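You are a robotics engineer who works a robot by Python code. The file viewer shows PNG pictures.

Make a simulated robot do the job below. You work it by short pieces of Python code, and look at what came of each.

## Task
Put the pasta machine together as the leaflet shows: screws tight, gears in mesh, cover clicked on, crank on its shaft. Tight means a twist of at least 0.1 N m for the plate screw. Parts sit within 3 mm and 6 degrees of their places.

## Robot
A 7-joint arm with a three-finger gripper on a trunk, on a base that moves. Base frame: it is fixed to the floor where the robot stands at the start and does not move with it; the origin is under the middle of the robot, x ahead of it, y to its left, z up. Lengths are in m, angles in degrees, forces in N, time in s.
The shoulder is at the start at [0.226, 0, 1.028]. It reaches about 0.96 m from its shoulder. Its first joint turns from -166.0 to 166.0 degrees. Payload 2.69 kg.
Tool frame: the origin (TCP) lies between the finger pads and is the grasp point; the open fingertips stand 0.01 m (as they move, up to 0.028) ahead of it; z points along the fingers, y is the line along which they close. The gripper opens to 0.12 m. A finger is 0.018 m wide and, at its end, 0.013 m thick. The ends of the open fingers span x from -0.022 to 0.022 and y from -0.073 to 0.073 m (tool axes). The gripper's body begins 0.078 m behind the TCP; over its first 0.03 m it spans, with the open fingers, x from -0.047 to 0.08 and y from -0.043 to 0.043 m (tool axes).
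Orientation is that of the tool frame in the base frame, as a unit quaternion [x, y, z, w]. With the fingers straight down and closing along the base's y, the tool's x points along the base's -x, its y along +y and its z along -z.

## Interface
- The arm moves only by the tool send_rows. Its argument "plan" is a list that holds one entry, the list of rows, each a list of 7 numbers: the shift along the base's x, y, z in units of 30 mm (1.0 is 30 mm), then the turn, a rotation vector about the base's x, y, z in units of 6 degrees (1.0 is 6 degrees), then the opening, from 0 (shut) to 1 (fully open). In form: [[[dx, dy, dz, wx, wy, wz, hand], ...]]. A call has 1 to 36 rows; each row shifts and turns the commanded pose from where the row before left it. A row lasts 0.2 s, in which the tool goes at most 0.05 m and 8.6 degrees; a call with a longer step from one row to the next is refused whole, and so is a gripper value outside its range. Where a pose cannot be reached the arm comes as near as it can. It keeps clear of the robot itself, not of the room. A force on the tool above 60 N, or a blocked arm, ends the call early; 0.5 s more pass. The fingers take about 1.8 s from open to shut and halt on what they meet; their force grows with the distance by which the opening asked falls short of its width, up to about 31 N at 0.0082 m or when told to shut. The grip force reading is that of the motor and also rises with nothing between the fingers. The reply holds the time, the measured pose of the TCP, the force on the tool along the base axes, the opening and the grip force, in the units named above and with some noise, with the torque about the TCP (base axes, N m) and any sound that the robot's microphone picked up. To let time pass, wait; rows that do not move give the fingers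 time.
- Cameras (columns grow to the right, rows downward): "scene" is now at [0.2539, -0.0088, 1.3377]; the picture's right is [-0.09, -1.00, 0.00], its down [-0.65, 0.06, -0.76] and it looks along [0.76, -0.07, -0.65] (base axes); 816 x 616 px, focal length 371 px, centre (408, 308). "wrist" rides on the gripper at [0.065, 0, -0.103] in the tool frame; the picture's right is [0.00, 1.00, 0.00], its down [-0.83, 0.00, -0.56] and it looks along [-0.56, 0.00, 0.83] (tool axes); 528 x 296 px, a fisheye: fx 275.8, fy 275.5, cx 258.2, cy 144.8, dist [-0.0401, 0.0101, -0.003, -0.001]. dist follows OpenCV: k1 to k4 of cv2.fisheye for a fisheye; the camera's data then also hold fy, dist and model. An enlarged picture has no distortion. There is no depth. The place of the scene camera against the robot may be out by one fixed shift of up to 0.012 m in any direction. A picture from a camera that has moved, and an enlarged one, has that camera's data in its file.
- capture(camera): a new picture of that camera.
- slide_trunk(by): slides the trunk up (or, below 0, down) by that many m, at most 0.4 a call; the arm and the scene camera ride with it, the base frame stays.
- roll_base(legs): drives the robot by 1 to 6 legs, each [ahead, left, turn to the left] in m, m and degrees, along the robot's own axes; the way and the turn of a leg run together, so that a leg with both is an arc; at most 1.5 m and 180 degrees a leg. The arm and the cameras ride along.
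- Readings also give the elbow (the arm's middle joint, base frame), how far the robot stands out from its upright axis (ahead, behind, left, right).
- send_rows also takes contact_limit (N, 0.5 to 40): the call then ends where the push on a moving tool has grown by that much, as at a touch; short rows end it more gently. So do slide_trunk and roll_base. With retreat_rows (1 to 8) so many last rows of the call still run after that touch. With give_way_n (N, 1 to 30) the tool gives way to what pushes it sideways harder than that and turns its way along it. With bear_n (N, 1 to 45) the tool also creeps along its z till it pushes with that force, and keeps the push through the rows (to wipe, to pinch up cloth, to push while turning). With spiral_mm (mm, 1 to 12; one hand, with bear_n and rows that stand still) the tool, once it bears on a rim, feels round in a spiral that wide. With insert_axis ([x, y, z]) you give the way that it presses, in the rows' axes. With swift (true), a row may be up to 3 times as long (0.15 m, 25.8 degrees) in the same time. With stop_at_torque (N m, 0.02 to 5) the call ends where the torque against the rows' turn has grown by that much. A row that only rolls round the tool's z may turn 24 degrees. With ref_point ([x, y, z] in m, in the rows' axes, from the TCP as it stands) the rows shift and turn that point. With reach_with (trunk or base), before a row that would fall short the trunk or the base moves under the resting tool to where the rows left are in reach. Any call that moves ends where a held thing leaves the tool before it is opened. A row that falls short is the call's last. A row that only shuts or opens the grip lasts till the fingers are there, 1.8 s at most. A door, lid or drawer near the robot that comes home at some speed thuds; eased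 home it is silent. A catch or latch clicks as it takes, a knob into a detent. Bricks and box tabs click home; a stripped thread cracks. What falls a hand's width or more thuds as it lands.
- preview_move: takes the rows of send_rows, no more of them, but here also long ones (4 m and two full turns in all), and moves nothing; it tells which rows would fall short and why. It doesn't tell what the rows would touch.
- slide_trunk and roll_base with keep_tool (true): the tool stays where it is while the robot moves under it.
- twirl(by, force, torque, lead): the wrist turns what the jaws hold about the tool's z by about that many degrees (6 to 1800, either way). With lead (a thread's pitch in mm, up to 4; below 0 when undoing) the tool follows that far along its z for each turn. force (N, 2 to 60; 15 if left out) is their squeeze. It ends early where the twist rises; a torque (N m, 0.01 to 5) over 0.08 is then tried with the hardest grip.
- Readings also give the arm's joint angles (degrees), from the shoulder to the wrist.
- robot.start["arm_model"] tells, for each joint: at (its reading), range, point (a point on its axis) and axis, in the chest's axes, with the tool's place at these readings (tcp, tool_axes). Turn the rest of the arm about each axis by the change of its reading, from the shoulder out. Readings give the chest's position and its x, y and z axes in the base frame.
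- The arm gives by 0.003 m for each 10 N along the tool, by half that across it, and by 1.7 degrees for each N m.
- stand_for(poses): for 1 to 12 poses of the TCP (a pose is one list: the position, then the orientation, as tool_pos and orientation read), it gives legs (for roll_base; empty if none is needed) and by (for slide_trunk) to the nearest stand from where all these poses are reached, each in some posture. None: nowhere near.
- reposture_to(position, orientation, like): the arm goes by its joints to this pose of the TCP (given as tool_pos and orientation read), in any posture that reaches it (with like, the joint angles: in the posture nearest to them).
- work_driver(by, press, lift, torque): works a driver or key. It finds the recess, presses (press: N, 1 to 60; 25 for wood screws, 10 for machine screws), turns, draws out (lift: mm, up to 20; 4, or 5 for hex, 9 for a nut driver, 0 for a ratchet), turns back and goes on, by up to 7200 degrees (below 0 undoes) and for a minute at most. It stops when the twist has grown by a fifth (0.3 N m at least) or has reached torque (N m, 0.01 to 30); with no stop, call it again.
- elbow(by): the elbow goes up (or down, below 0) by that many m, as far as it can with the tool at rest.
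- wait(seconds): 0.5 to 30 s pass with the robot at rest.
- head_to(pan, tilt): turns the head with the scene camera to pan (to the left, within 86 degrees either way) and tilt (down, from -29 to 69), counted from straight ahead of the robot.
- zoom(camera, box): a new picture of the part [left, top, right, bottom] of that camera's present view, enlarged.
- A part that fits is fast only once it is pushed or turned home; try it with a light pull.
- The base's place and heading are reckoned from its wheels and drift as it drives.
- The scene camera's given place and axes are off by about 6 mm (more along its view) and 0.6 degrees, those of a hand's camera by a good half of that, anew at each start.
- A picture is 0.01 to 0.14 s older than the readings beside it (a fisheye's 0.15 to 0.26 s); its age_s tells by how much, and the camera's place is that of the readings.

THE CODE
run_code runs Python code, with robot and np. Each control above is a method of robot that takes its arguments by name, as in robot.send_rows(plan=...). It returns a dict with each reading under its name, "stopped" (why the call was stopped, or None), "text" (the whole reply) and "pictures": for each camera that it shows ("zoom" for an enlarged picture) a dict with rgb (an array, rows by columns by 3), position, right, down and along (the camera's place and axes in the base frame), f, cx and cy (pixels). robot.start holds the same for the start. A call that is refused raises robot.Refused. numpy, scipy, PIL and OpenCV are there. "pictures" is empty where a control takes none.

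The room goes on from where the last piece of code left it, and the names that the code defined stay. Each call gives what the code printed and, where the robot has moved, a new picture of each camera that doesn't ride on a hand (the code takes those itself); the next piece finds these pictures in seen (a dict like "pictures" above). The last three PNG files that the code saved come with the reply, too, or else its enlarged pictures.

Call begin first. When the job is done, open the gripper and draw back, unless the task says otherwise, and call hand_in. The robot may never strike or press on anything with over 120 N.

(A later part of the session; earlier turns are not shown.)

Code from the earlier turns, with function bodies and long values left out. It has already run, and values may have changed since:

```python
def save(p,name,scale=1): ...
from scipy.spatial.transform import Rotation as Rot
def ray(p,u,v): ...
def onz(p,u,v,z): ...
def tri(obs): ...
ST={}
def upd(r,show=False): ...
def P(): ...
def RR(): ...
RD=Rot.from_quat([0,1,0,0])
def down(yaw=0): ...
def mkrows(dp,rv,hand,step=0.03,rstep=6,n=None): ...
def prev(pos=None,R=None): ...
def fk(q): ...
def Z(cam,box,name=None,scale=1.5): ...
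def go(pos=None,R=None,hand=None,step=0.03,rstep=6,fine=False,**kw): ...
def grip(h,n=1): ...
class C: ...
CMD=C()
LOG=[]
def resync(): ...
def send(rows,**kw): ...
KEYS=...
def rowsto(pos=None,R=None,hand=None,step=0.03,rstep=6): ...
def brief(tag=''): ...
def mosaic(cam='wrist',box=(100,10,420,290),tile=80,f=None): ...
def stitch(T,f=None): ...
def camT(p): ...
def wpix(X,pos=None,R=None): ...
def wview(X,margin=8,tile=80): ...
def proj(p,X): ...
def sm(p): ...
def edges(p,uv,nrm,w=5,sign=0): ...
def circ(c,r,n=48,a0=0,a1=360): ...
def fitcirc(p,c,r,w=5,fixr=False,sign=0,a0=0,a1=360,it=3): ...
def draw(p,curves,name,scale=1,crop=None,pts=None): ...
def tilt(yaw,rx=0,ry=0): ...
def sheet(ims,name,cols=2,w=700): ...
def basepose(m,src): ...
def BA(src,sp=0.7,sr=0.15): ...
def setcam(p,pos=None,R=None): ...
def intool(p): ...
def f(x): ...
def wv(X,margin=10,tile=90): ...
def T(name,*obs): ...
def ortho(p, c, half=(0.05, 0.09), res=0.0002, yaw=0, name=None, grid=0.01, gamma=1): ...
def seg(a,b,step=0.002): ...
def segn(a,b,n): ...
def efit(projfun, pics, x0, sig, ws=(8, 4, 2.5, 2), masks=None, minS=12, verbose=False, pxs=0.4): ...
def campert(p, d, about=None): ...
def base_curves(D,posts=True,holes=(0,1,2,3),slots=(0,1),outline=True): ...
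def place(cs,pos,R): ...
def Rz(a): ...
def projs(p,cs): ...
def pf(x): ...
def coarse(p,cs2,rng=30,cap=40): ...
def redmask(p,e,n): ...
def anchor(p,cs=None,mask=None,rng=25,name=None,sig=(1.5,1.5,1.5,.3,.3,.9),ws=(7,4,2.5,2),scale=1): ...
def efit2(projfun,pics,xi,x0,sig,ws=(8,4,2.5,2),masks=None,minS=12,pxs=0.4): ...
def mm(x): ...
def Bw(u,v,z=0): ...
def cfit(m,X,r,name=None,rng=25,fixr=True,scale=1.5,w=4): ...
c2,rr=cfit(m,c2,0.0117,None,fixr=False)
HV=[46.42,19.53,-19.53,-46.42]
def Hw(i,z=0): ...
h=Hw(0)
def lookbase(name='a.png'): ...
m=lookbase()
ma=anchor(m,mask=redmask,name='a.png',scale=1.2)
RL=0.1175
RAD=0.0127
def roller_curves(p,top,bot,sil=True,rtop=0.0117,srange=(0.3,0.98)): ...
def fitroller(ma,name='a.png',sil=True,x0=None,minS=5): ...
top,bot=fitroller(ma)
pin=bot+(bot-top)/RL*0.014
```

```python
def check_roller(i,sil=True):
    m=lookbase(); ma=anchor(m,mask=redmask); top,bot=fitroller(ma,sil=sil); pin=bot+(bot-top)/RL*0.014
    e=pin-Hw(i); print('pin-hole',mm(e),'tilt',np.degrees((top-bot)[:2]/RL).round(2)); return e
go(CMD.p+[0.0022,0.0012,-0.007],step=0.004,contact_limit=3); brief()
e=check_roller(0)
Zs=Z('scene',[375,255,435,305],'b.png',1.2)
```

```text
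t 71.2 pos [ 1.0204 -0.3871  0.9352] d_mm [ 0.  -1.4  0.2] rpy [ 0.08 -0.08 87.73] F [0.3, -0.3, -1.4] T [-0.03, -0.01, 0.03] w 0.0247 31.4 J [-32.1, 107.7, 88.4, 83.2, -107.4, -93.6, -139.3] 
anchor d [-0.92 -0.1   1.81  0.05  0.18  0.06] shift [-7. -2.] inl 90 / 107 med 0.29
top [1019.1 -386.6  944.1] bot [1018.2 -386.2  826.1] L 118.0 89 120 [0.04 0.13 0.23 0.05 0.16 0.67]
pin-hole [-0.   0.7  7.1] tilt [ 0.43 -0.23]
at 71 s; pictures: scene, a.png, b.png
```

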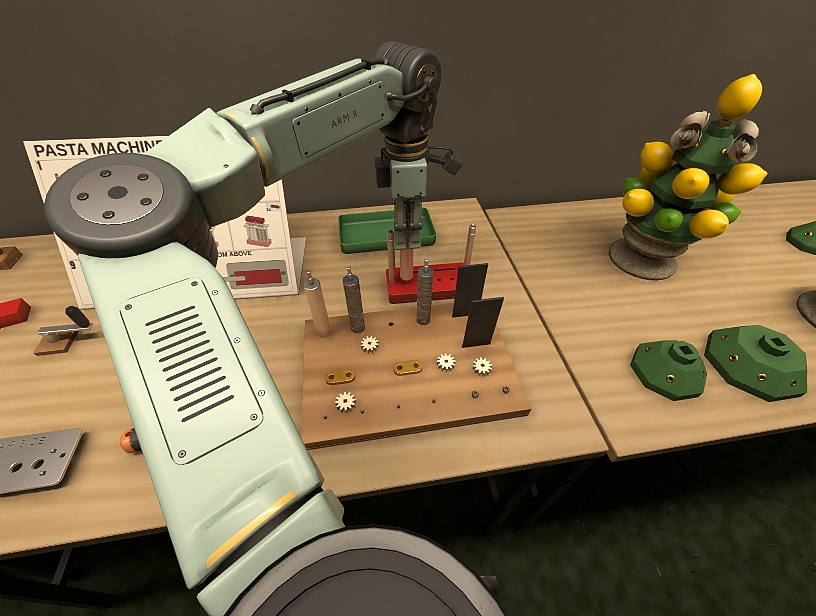

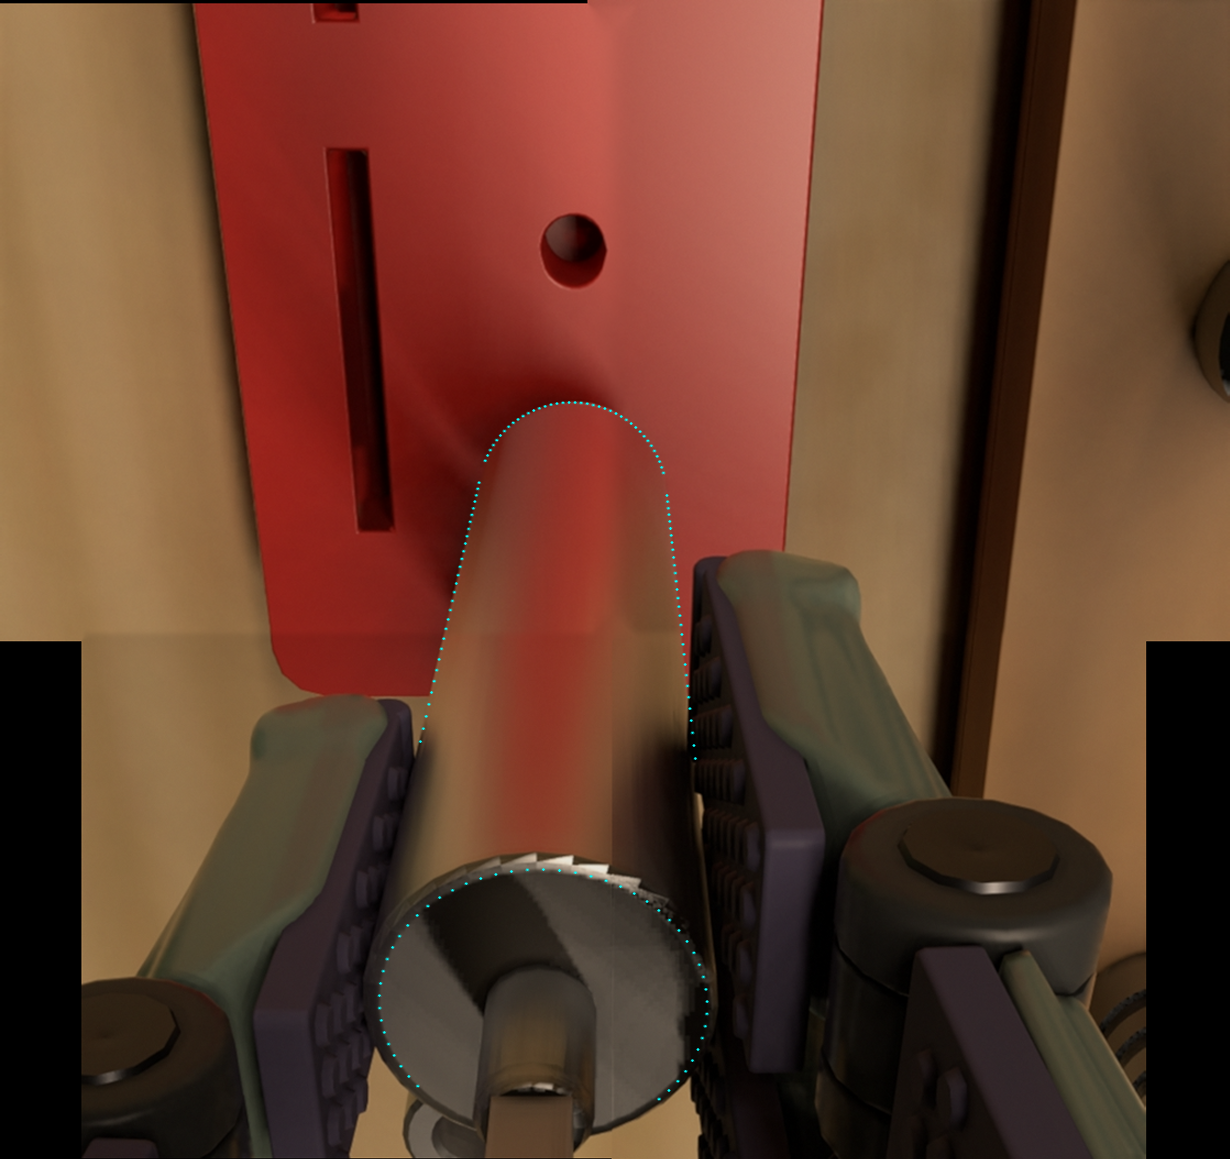

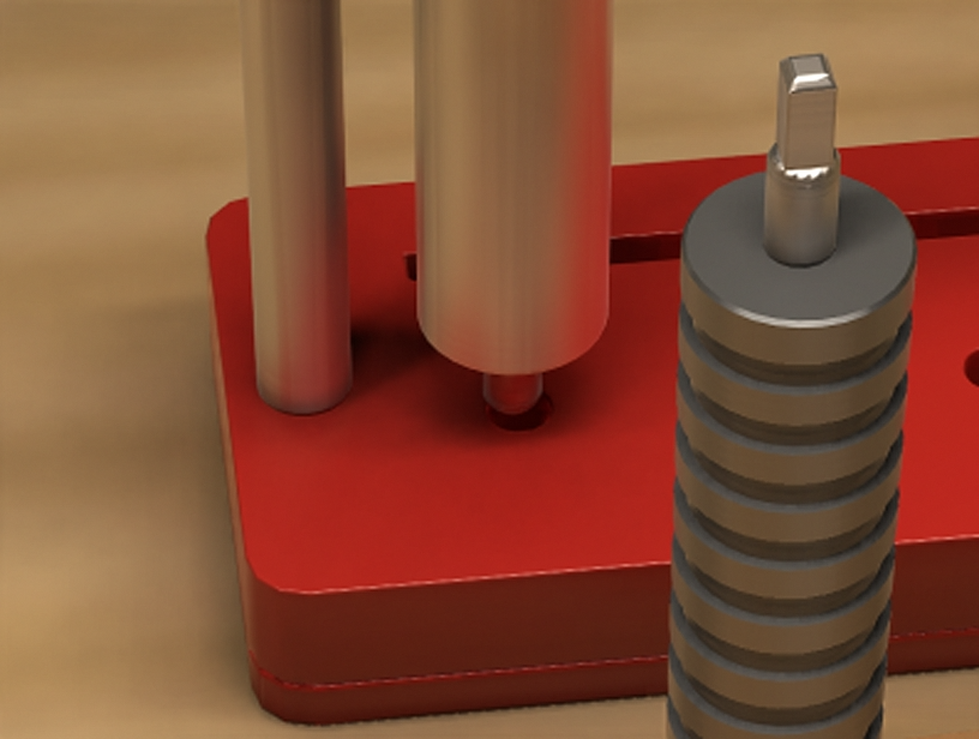

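```python
go(CMD.p+[0,-0.0007,-0.002]); z0=CMD.p[2]
r=go(CMD.p+[0,0,-0.024],step=0.002,contact_limit=6); brief(); print('went',z0-P()[2]); print(r['text'])
Zs=Z('scene',[375,255,435,305],'b.png',1.2)
```

```text
STOPPED: stopped in row 11: the force on the tool changed by as much as was asked; the commanded pose now lies on the row's line, as far along as the tool got
 t 74.2 pos [ 1.0187 -0.3877  0.9175] d_mm [0. 0. 0.] rpy [ 0.08 -0.08 87.73] F [-0.3, 0.2, 0.6] T [-0.02, 0.01, 0.06] w 0.0247 31.1 J [-32.3, 106.2, 89.0, 84.4, -106.0, -92.5, -140.0] stopped in row 11: the force on the tool changed by as much as was asked; the commanded pose now lies on the row's line, as far along as the tool got
went 0.01550000000000007
time_s: 74.2
tool_pos: [1.0187, -0.3877, 0.9175]
orientation: [-0.693, 0.721, 0.001, 0.0]
force: [-0.3, 0.2, 0.6]
torque: [-0.02, 0.01, 0.06]
grip_width: 0.0247
finger_force: 31.1
joint angles: [-32.3, 106.2, 89.0, 84.4, -106.0, -92.5, -140.0]
elbow: [0.7729, -0.122, 1.1291]
joints allow a turn about the tool's z of: [310.0, -40.0]
trunk travel left (down, up): [-0.605, 0.009]
robot x, y, heading: [0.2384, -0.2815, 0.2]
stands out: [0.833, 0.306, 0.306, 0.306]
chest position: [0.3616, -0.2808, 1.0277]
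chest axes: [[1.0, 0.0052, 0.0001], [-0.0052, 1.0, 0.0], [-0.0001, 0.0, 1.0]]
head pan, tilt: [-10.0, 48.0]
stopped in row 11: the force on the tool changed by as much as was asked; the commanded pose now lies on the row's line, as far along as the tool got
at 74 s; pictures: scene, b.png
```

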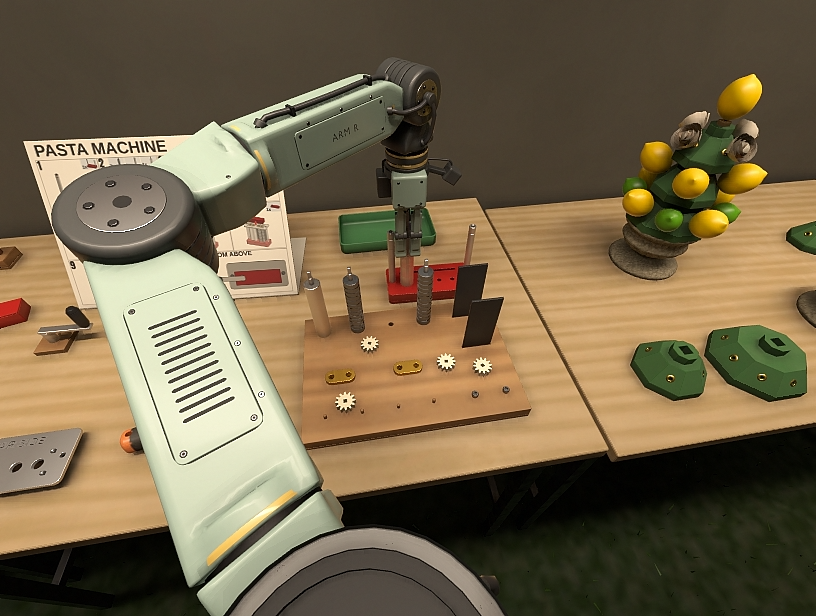

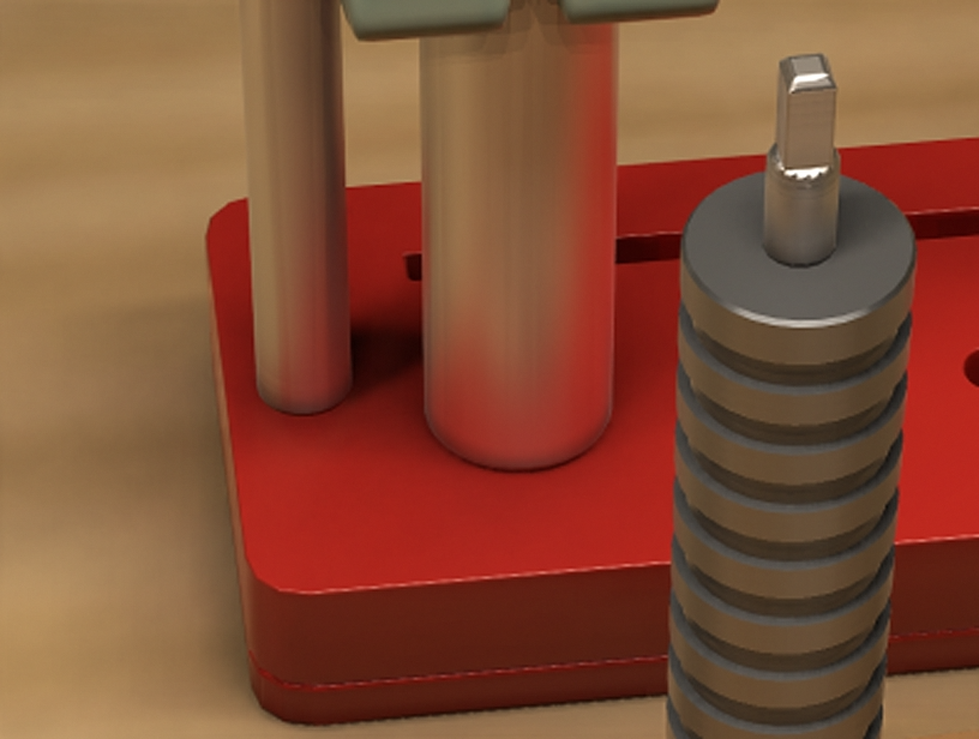

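```python
def send(rows,**kw):
    r=None
    for i in range(0,len(rows),36):
        ch=rows[i:i+36]; p0=CMD.p.copy(); R0=CMD.R
        r=upd(robot.send_rows(plan=[ch],**kw))
        st=r.get('stopped')
        if st and "row's line" in st and not any(k in kw for k in('bear_n','give_way_n','ref_point')) and np.abs(np.array(ch)[:,3:6]).max()<0.02:
            d=np.array(ch)[:,:3].sum(0); d/=np.linalg.norm(d); CMD.p=p0+d*((P()-p0)@d); print('STOPPED:',st[:70]); break
        elif st or any(k in kw for k in('bear_n','give_way_n','ref_point')):
            resync()
            if st: print('STOPPED:',st); break
        else:
            for w in ch:
                CMD.p=CMD.p+np.array(w[:3])*0.03; CMD.R=Rot.from_rotvec(np.array(w[3:6])*6,degrees=True)*CMD.R
    ex=[l for l in r['text'].split('\n') if not any(l.startswith(k) for k in KEYS+['stopped in'])]
    if ex: print('  NOTE:',ex)
    LOG.append((CMD.p.copy(),P(),ST['joint angles']))
    return r
def brief(tag=''):
    e=(RR()*RD.inv()).as_euler('xyz',degrees=True)
    print(tag,'t',ST['time_s'],'pos',P(),'d_mm',((P()-CMD.p)*1000).round(1),'rpy',e.round(2),'F',ST['force'],'T',ST['torque'],'w',ST['grip_width'],ST['finger_force'],'J',ST['joint angles'])
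CMD.p=np.array([1.0204,-0.3864,0.9175]); CMD.R=down(87.6)
e=check_roller(0)
grip(0.36); brief()
go(CMD.p+[0,0,0.10],step=0.015); 
XS=np.array([0.9176,-0.2213,0.9235])
go([XS[0],XS[1],1.015],down(90),hand=0.42); go([XS[0],XS[1],0.985],step=0.015); brief()
m=wv(XS,tile=80); c,rr=cfit(m,XS,0.0117,'b.png',fixr=False,scale=1.5)
```

```text
anchor d [-1.12 -0.08  0.52 -0.04  0.18 -0.  ] shift [-10.   1.] inl 88 / 104 med 0.28
top [1019.  -388.3  925.8] bot [1017.9 -387.1  807.9] L 117.8 80 126 [0.04 0.13 0.2  0.05 0.19 0.76]
pin-hole [ -0.4  -0.1 -11. ] tilt [ 0.56 -0.57]
  NOTE: ['mean force: [-0.2, 0.37, 0.24]']
 t 75.0 pos [ 1.0193 -0.3867  0.918 ] d_mm [-1.1 -0.3  0.5] rpy [ 0.08 -0.08 87.73] F [0.7, 0.8, -0.6] T [0.03, -0.01, 0.0] w 0.0433 0.1 J [-32.1, 106.1, 89.1, 84.1, -105.9, -92.5, -139.8]
 t 80.1 pos [ 0.9181 -0.2232  0.9851] d_mm [ 0.5 -1.9  0.1] rpy [ 0.  0. 90.] F [-0.1, 0.6, 0.0] T [-0.02, 0.0, 0.02] w 0.0503 0.0 J [-62.8, 109.1, 75.4, 104.1, -112.2, -98.6, -135.2]
circle [ 916.6 -219.9  923.5] 11.59 0.04
at 80 s; pictures: scene, a.png, b.png
```

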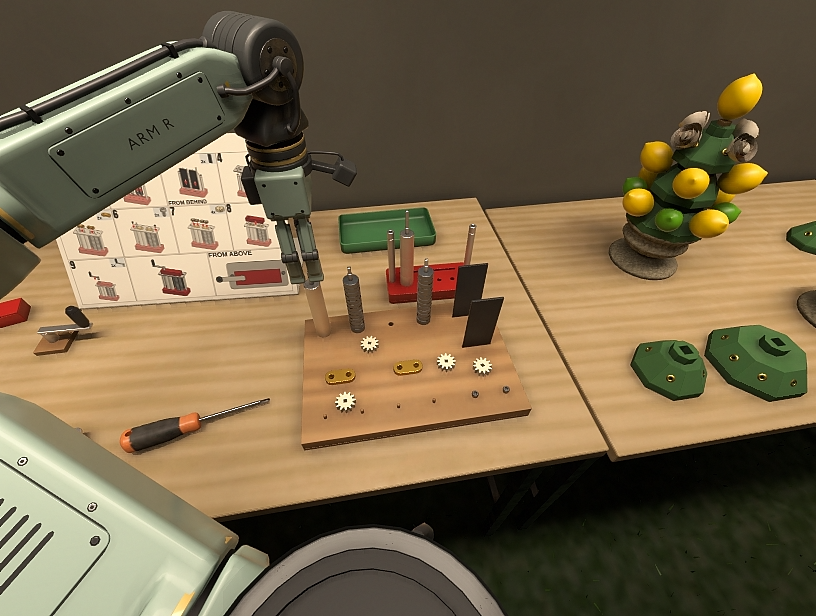

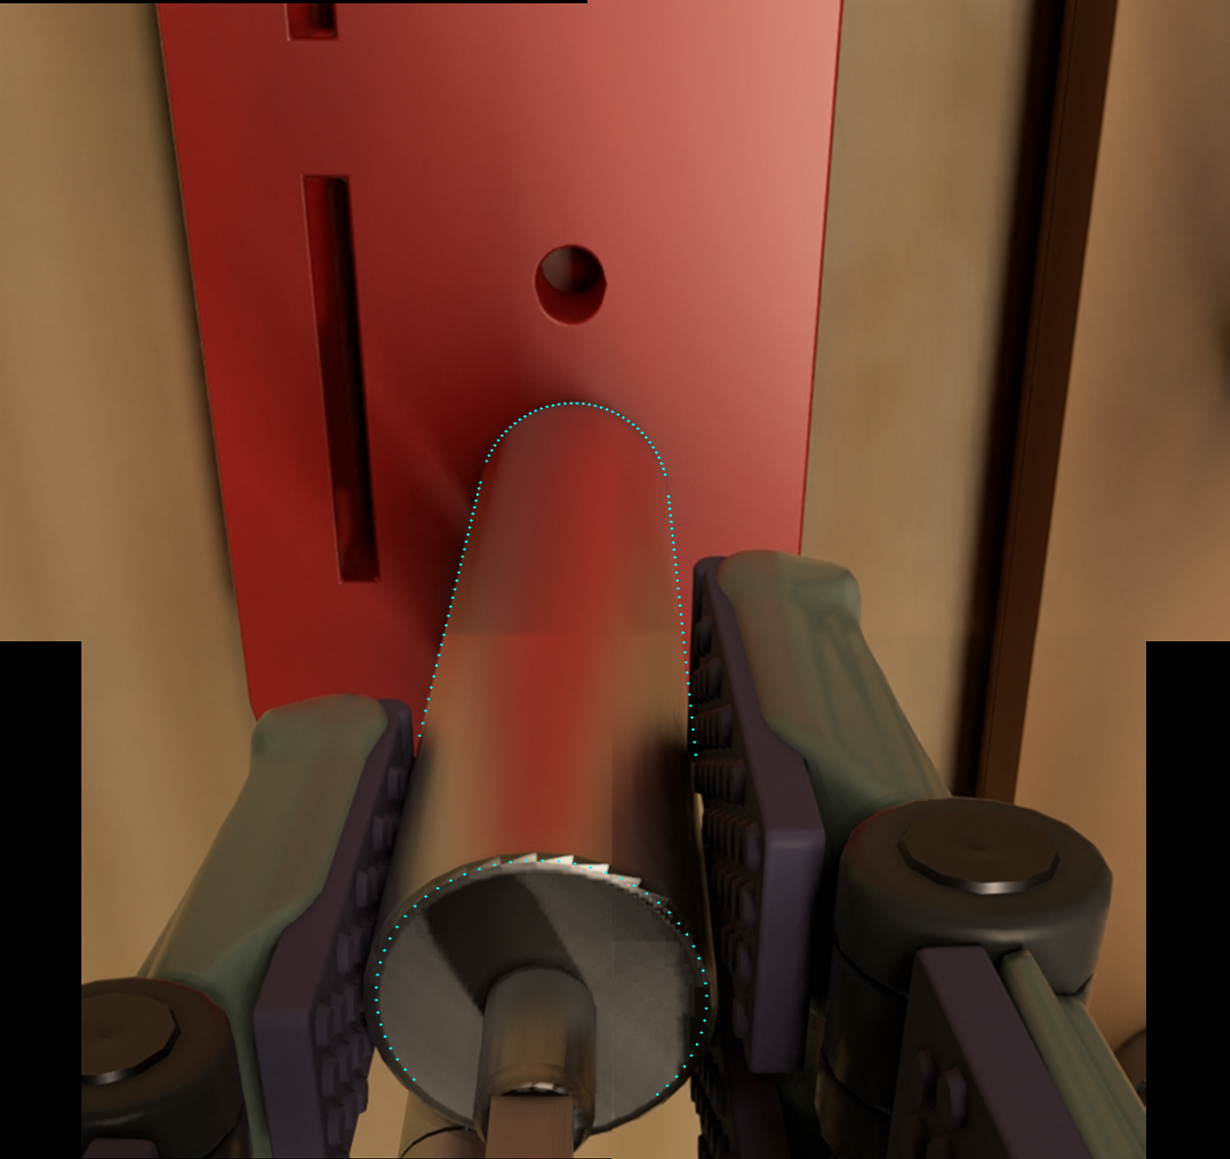

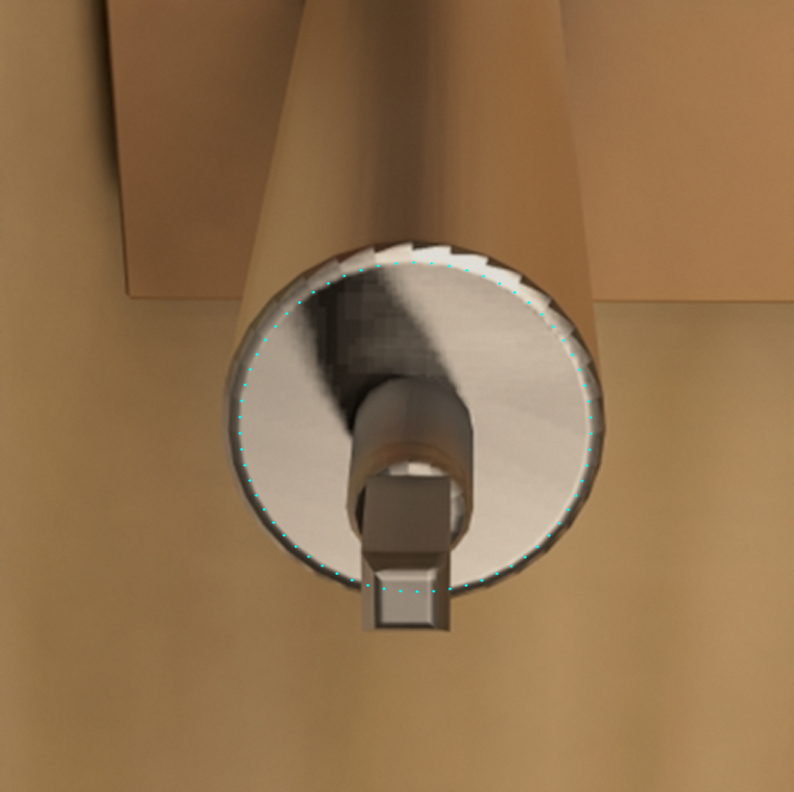

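```python
def pick_roller(c):
    go([c[0]+0.001,c[1],0.917],step=0.01,contact_limit=5); 
    X=np.array([CMD.p[0],CMD.p[1],0.9235]); 
    for k in range(3):
        m=wv(X,tile=100); X,rr=cfit(m,X,0.0117 if SM else 0.0121,'b.png',fixr=False,rng=35); d=X-CMD.p+[0.0003,0,0]; d[2]=0; print('off',mm(d))
        if np.linalg.norm(d)<0.0006: break
        go(CMD.p+d)
    grip(0.24); grip(0.0); upd(robot.wait(seconds=0.6)); brief('gripped')
    go(CMD.p+[0,0,0.048],step=0.006); upd(robot.wait(seconds=0.6)); brief('lifted')
def carry_roller(i,yaw):
    h=Hw(i)
    go([0.967,CMD.p[1],0.965],step=0.015); go([0.967,h[1]-0.005,0.965],down(yaw),step=0.015); go([h[0],h[1]-0.004,0.965],step=0.015); go([h[0],h[1]-0.003,0.942],step=0.008,contact_limit=4); brief()
SM=True
pick_roller(c)
carry_roller(1,102.6)
e=check_roller(1)
Zs=Z('scene',[385,250,445,305],'b.png',1.2)
```

```text
circle [ 919.2 -220.9  923.5] 11.57 0.022
off [ 1.9 -1.   0. ]
circle [ 919.9 -220.5  923.5] 11.67 0.022
off [0.7 0.4 0. ]
circle [ 919.6 -220.   923.5] 11.68 0.025
off [-0.3  0.5  0. ]
  NOTE: ['mean force: [-0.16, 0.18, 0.11]']
  NOTE: ['mean force: [-0.01, 0.24, 0.01]']
gripped t 86.6 pos [ 0.9177 -0.2218  0.9163] d_mm [-2.2 -1.8 -0.7] rpy [ 0.  0. 90.] F [-0.1, -0.3, -0.4] T [0.03, 0.02, 0.03] w 0.025 31.2 J [-63.5, 104.4, 81.2, 108.9, -106.3, -93.3, -136.6]
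lifted t 89.3 pos [ 0.9179 -0.2217  0.9651] d_mm [-2.  -1.7  0.1] rpy [ 0.  0. 90.] F [-0.6, 1.1, -0.4] T [-0.04, 0.03, -0.02] w 0.025 31.2 J [-63.2, 107.8, 77.1, 105.7, -110.6, -96.9, -135.5]
 t 96.3 pos [ 1.0149 -0.417   0.942 ] d_mm [-2.2 -0.3  0. ] rpy [ -0.07   0.09 102.5 ] F [0.8, -0.7, -2.0] T [-0.04, -0.03, -0.02] w 0.025 30.6 J [-28.7, 109.0, 89.1, 82.2, -108.7, -93.3, -156.3]
anchor d [-0.97  0.45 -0.07  0.15  0.21 -0.2 ] shift [-9. -6.] inl 96 / 113 med 0.28
top [1016.  -416.6  947.1] bot [1014.9 -416.8  829.7] L 117.4 124 141 [0.03 0.1  0.15 0.04 0.14 0.6 ]
pin-hole [-2.3 -3.1 10.9] tilt [0.54 0.11]
at 96 s; pictures: scene, a.png, b.png
```

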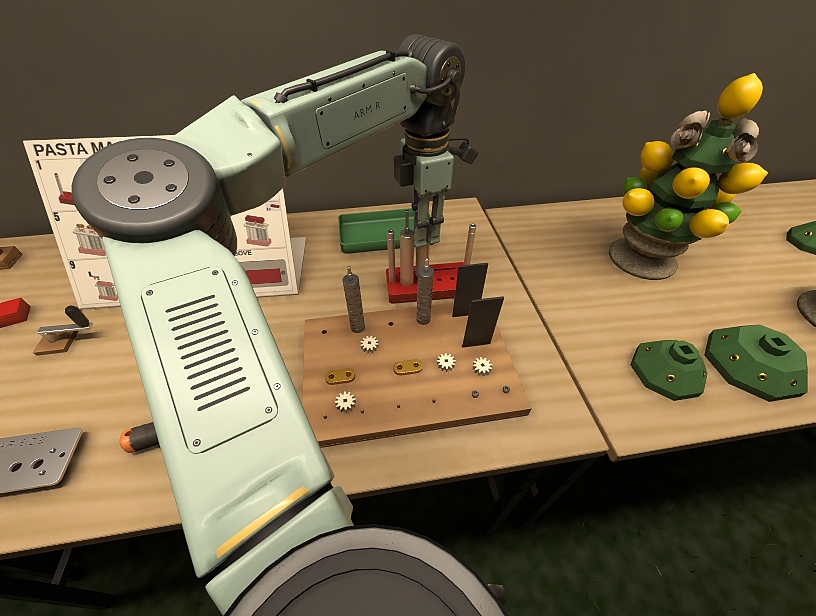

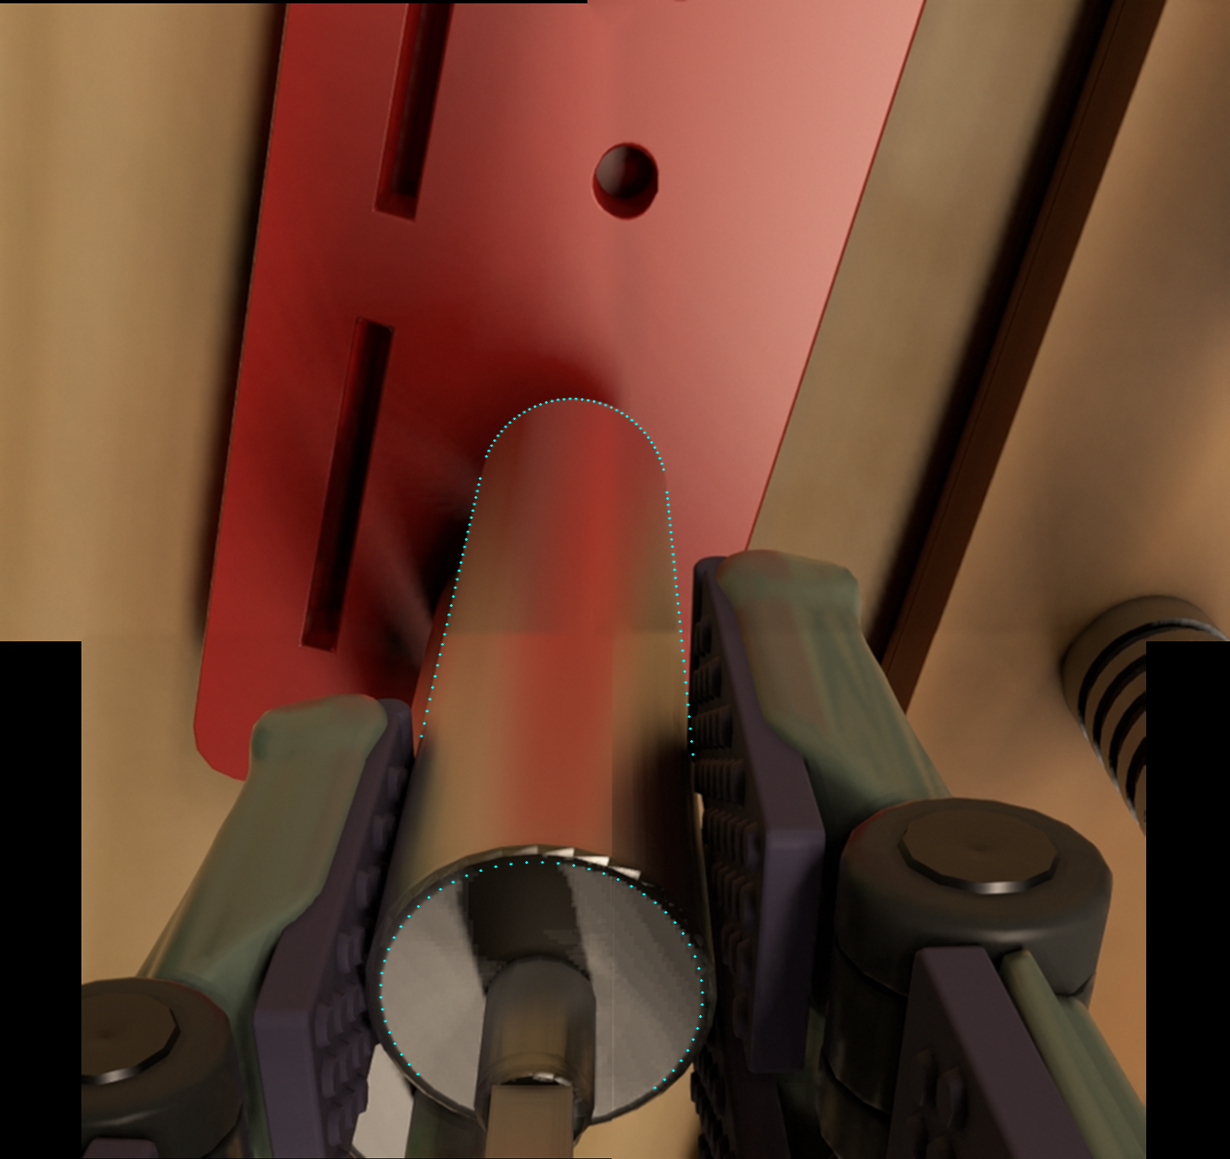

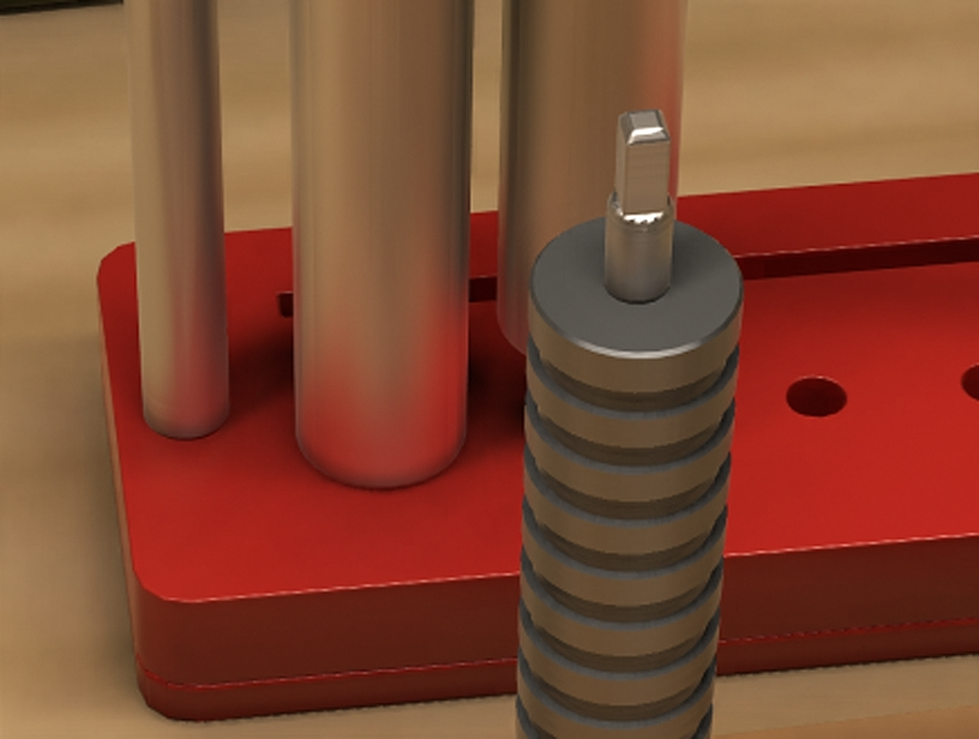

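```python
def insert_roller(i,e,sil=True):
    go(CMD.p+[-e[0],-e[1]*0.85,0.006-e[2]],step=0.003,contact_limit=3); e=check_roller(i,sil)
    if np.linalg.norm(e[:2])>0.0009:
        go(CMD.p+[-e[0],-e[1],-0.001]); e=check_roller(i,sil)
    if np.linalg.norm(e[:2])>0.0012: print('not aligned'); return False
    go(CMD.p+[-e[0],-e[1],-0.001])
    go([CMD.p[0],CMD.p[1],0.910],step=0.002,contact_limit=6); brief('down')
    e=check_roller(i,sil); return e
e=insert_roller(1,e)
Zs=Z('scene',[385,250,445,305],'b.png',1.2)
```

```text
anchor d [-1.38 -0.92 -0.41  0.11  0.18 -0.2 ] shift [-12.   3.] inl 89 / 108 med 0.33
top [1017.9 -415.3  941.9] bot [1016.8 -415.6  824.4] L 117.5 111 140 [0.03 0.1  0.15 0.04 0.15 0.61]
pin-hole [-0.3 -1.9  5.6] tilt [0.51 0.13]
anchor d [-1.   -1.23 -0.02  0.09  0.16 -0.17] shift [-10.   4.] inl 90 / 107 med 0.32
top [1018.6 -413.8  941.4] bot [1017.6 -414.1  823.9] L 117.5 121 142 [0.03 0.09 0.14 0.04 0.14 0.59]
pin-hole [ 0.4 -0.4  5. ] tilt [0.48 0.15]
STOPPED: stopped in row 11: the force on the tool changed by as much as was ask
down t 100.9 pos [ 1.0168 -0.4127  0.9191] d_mm [-2.4 -0.9  0. ] rpy [ -0.07   0.09 102.5 ] F [0.0, -0.3, 0.6] T [-0.07, -0.01, 0.0] w 0.025 31.1 J [-29.3, 107.0, 89.9, 83.3, -106.9, -91.9, -156.5]
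anchor d [-1.21 -0.55 -0.02  0.09  0.16 -0.17] shift [-11.   1.] inl 86 / 106 med 0.36
top [1017.8 -412.4  924.1] bot [1017.1 -413.6  807. ] L 117.1 97 133 [0.03 0.1  0.16 0.04 0.14 0.61]
pin-hole [  0.   -0.  -11.8] tilt [0.34 0.58]
at 101 s; pictures: scene, a.png, b.png
```

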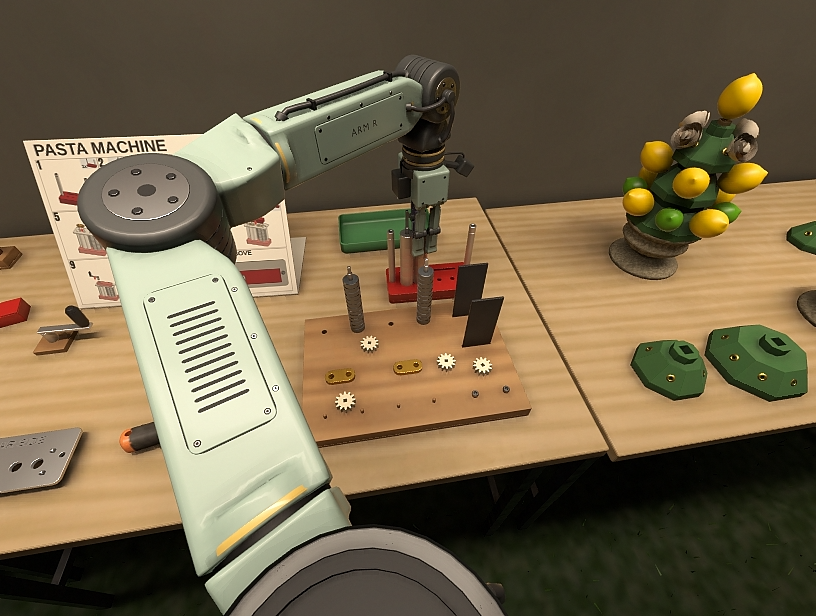

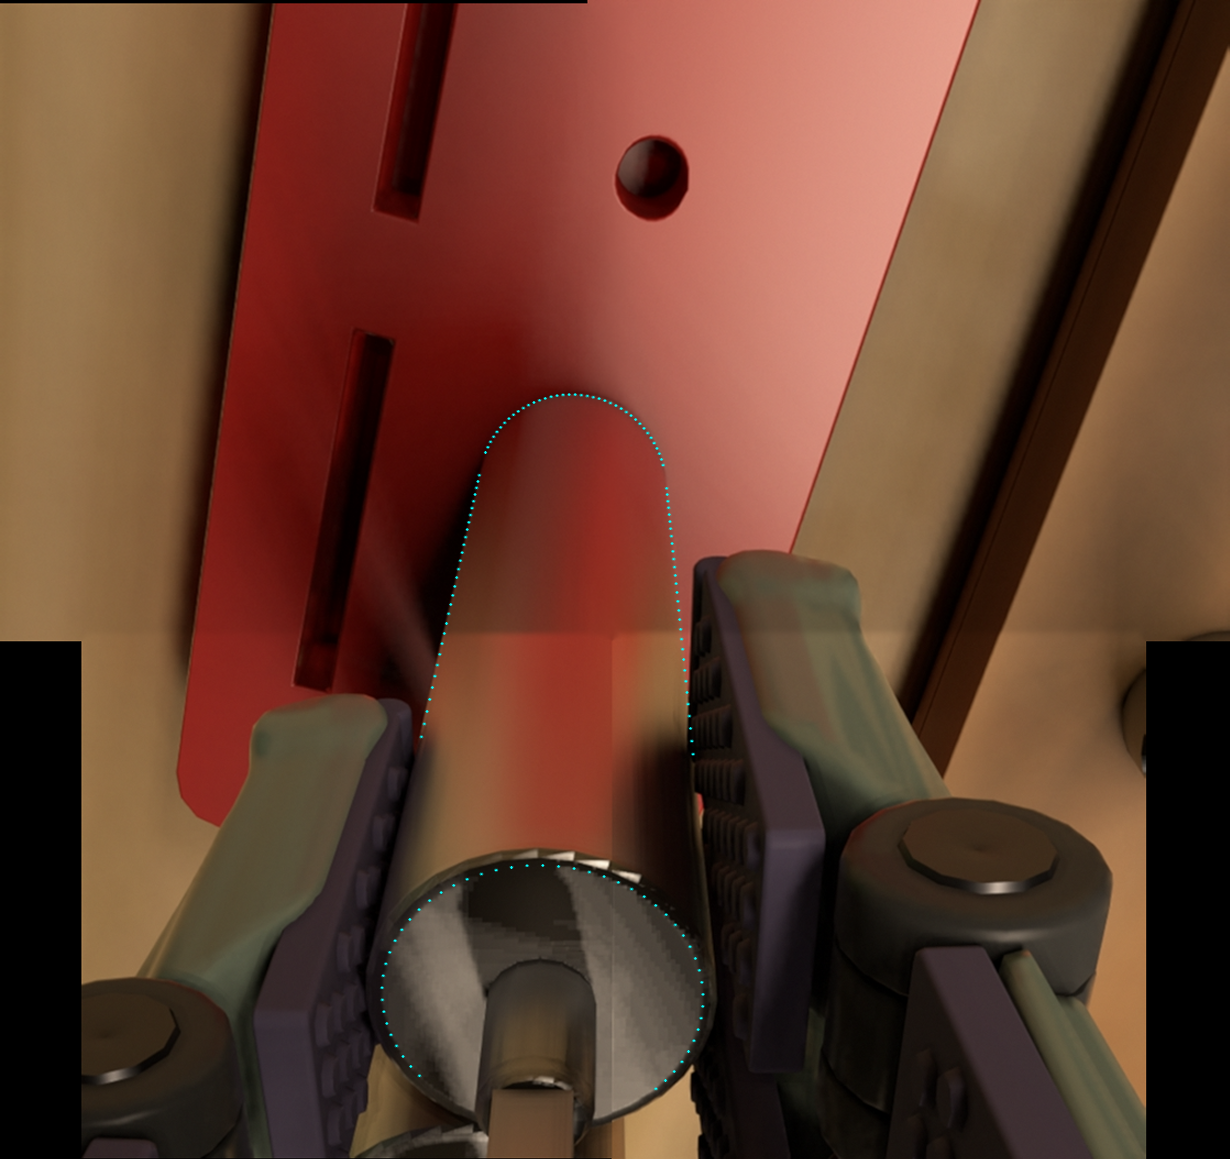

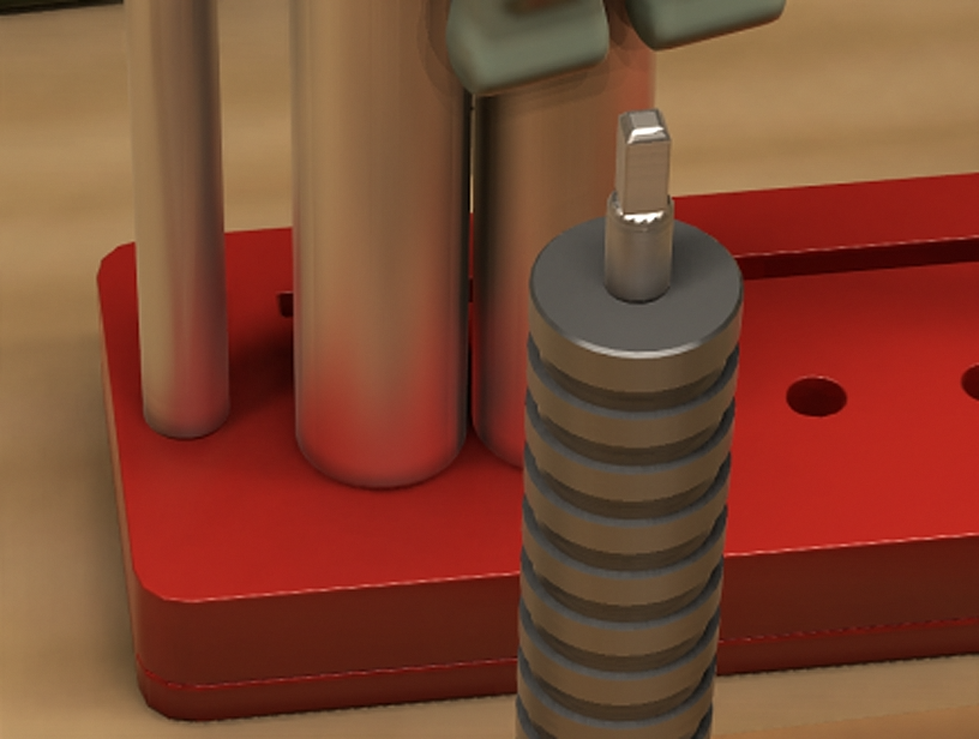

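```python
grip(0.34); go(CMD.p+[0,0,0.10],step=0.015)
def hover_roller(y):
    X=np.array([0.9176,y,0.9235])
    go([X[0],X[1],1.018],down(90),hand=0.42); go([X[0],X[1],0.985],step=0.015); brief()
    m=wv(X,tile=80); c,rr=cfit(m,X,0.0121,'c.png',fixr=False,scale=1.3); return c
SM=False
c=hover_roller(-0.4013)
assert np.linalg.norm(c[:2]-[0.9176,-0.4013])<0.004
pick_roller(c)
carry_roller(2,87.6)
RAD=0.0128
def roller_curves(p,top,bot,sil=True,rtop=None,srange=(0.3,0.98)):
    rtop=0.0117 if SM else 0.0122
    o=np.array(p['position']); ax=(bot-top)/np.linalg.norm(bot-top)
    e1=(o-top)-ax*((o-top)@ax); dist=np.linalg.norm(e1); e1/=dist; e2=np.cross(ax,e1)
    def arc(c,r,a0,a1,n): t=np.radians(np.linspace(a0,a1,n)); return c+r*(np.outer(np.cos(t),e1)+np.outer(np.sin(t),e2))
    cs=[arc(top,rtop,-130,130,50),arc(bot,RAD,-70,70,40)]
    if sil:
        a=np.arccos(RAD/dist)
        for s in(1,-1):
            off=RAD*(np.cos(a)*e1+s*np.sin(a)*e2); cs.append(segn(top+(bot-top)*srange[0]+off,top+(bot-top)*srange[1]+off,30))
    return cs
e=check_roller(2)
Zs=Z('scene',[405,248,465,303],'b.png',1.2)
```

```text
NOTE: ['mean force: [-0.01, -0.32, 0.42]']
 t 106.0 pos [ 0.9162 -0.4024  0.9855] d_mm [-1.4 -1.1  0.5] rpy [ 0.   -0.16 90.  ] F [0.2, -0.2, -0.2] T [-0.01, 0.02, 0.0] w 0.05 0.0 J [-39.8, 112.0, 78.5, 101.6, -114.0, -96.2, -155.1]
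circle [ 920.2 -404.4  923.5] 12.19 0.124
Traceback (most recent call last):
  File "code34", line 9, in <module>
    assert np.linalg.norm(c[:2]-[0.9176,-0.4013])<0.004
           ^^^^^^^^^^^^^^^^^^^^^^^^^^^^^^^^^^^^^^^^^^^^
AssertionError
at 106 s; pictures: scene, c.png
```

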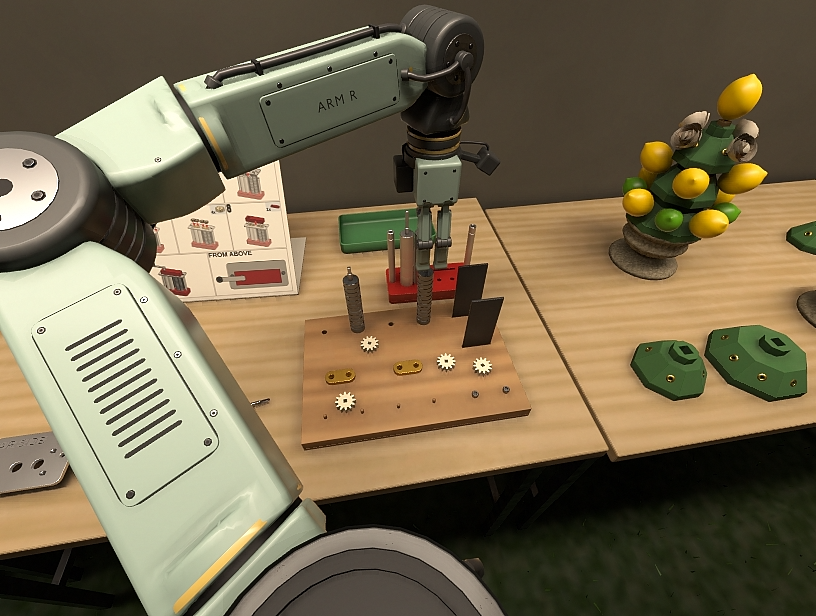

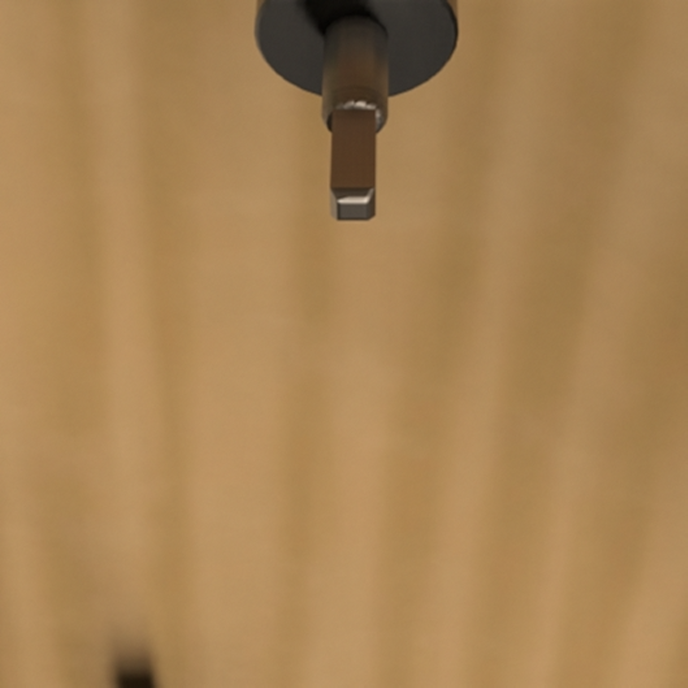

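```python
def wview(X,margin=8,tile=80):
    uv=wpix(X); lo=np.floor(uv.min(0)-margin); hi=np.ceil(uv.max(0)+margin); S=np.array([528,296])
    for k in (0,1):
        lo[k]=max(lo[k],0); hi[k]=min(hi[k],S[k])
        if hi[k]-lo[k]<tile:
            lo[k]=np.clip(round((lo[k]+hi[k]-tile)/2),0,S[k]-tile); hi[k]=lo[k]+tile
    return stitch(mosaic('wrist',(lo[0],lo[1],hi[0],hi[1]),tile))
def roller_curves(p,top,bot,sil=True,rtop=None,srange=(0.3,0.98)):
    rtop=0.0117 if SM else 0.0122
    o=np.array(p['position']); ax=(bot-top)/np.linalg.norm(bot-top)
    e1=(o-top)-ax*((o-top)@ax); dist=np.linalg.norm(e1); e1/=dist; e2=np.cross(ax,e1)
    def arc(c,r,a0,a1,n): t=np.radians(np.linspace(a0,a1,n)); return c+r*(np.outer(np.cos(t),e1)+np.outer(np.sin(t),e2))
    cs=[arc(top,rtop,-130,130,50),arc(bot,RAD,-70,70,40)]
    if sil:
        a=np.arccos(RAD/dist)
        for s in(1,-1):
            off=RAD*(np.cos(a)*e1+s*np.sin(a)*e2); cs.append(segn(top+(bot-top)*srange[0]+off,top+(bot-top)*srange[1]+off,30))
    return cs
X=np.array([0.9176,-0.4013,0.9235]); m=wv(X,tile=80); c,rr=cfit(m,X,0.0121,'c.png',fixr=False,scale=1.3)
assert np.linalg.norm(c[:2]-[0.9176,-0.4013])<0.004
pick_roller(c)
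carry_roller(2,87.6)
e=check_roller(2)
```

```text
circle [ 917.9 -400.3  923.5] 12.24 0.023
circle [ 917.8 -403.7  923.5] 12.07 0.027
off [-0.8 -3.4  0. ]
circle [ 917.5 -401.8  923.5] 12.48 0.026
off [-0.2  1.9  0. ]
circle [ 917.7 -400.7  923.5] 12.45 0.03
off [0.2 1.1 0. ]
  NOTE: ['mean force: [-0.26, 0.09, 0.07]']
  NOTE: ['mean force: [0.04, -0.17, 0.1]']
gripped t 112.9 pos [ 0.9165 -0.4023  0.9164] d_mm [-1.5 -1.6 -0.6] rpy [ 0.   -0.16 90.  ] F [-0.4, -0.9, 0.3] T [0.01, 0.0, 0.02] w 0.0247 31.0 J [-40.2, 107.2, 84.2, 106.5, -108.1, -90.7, -157.0]
lifted t 115.5 pos [ 0.9167 -0.4023  0.9639] d_mm [-1.3 -1.6 -1.1] rpy [ 0.   -0.16 90.  ] F [-0.2, 0.5, -1.8] T [0.03, 0.01, 0.04] w 0.0247 31.4 J [-40.1, 110.7, 80.0, 103.3, -112.5, -94.5, -155.6]
 t 120.4 pos [ 1.0143 -0.4581  0.9408] d_mm [-1.1 -2.3 -1.2] rpy [ 0.08 -0.08 87.57] F [0.3, 0.2, -2.6] T [0.02, 0.01, 0.0] w 0.0247 30.9 J [-23.1, 107.1, 87.9, 79.5, -106.3, -95.1, -144.8]
anchor d [-0.46 -0.62  0.87 -0.02  0.09  0.14] shift [-3.  5.] inl 78 / 100 med 0.35
top [1014.4 -457.1  949.7] bot [1015.1 -453.4  831.5] L 118.2 56 135 [0.04 0.16 0.28 0.05 0.19 0.76]
pin-hole [-0.3 -0.2 12.5] tilt [-0.34 -1.8 ]
at 120 s; pictures: scene, c.png, b.png, a.png
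```

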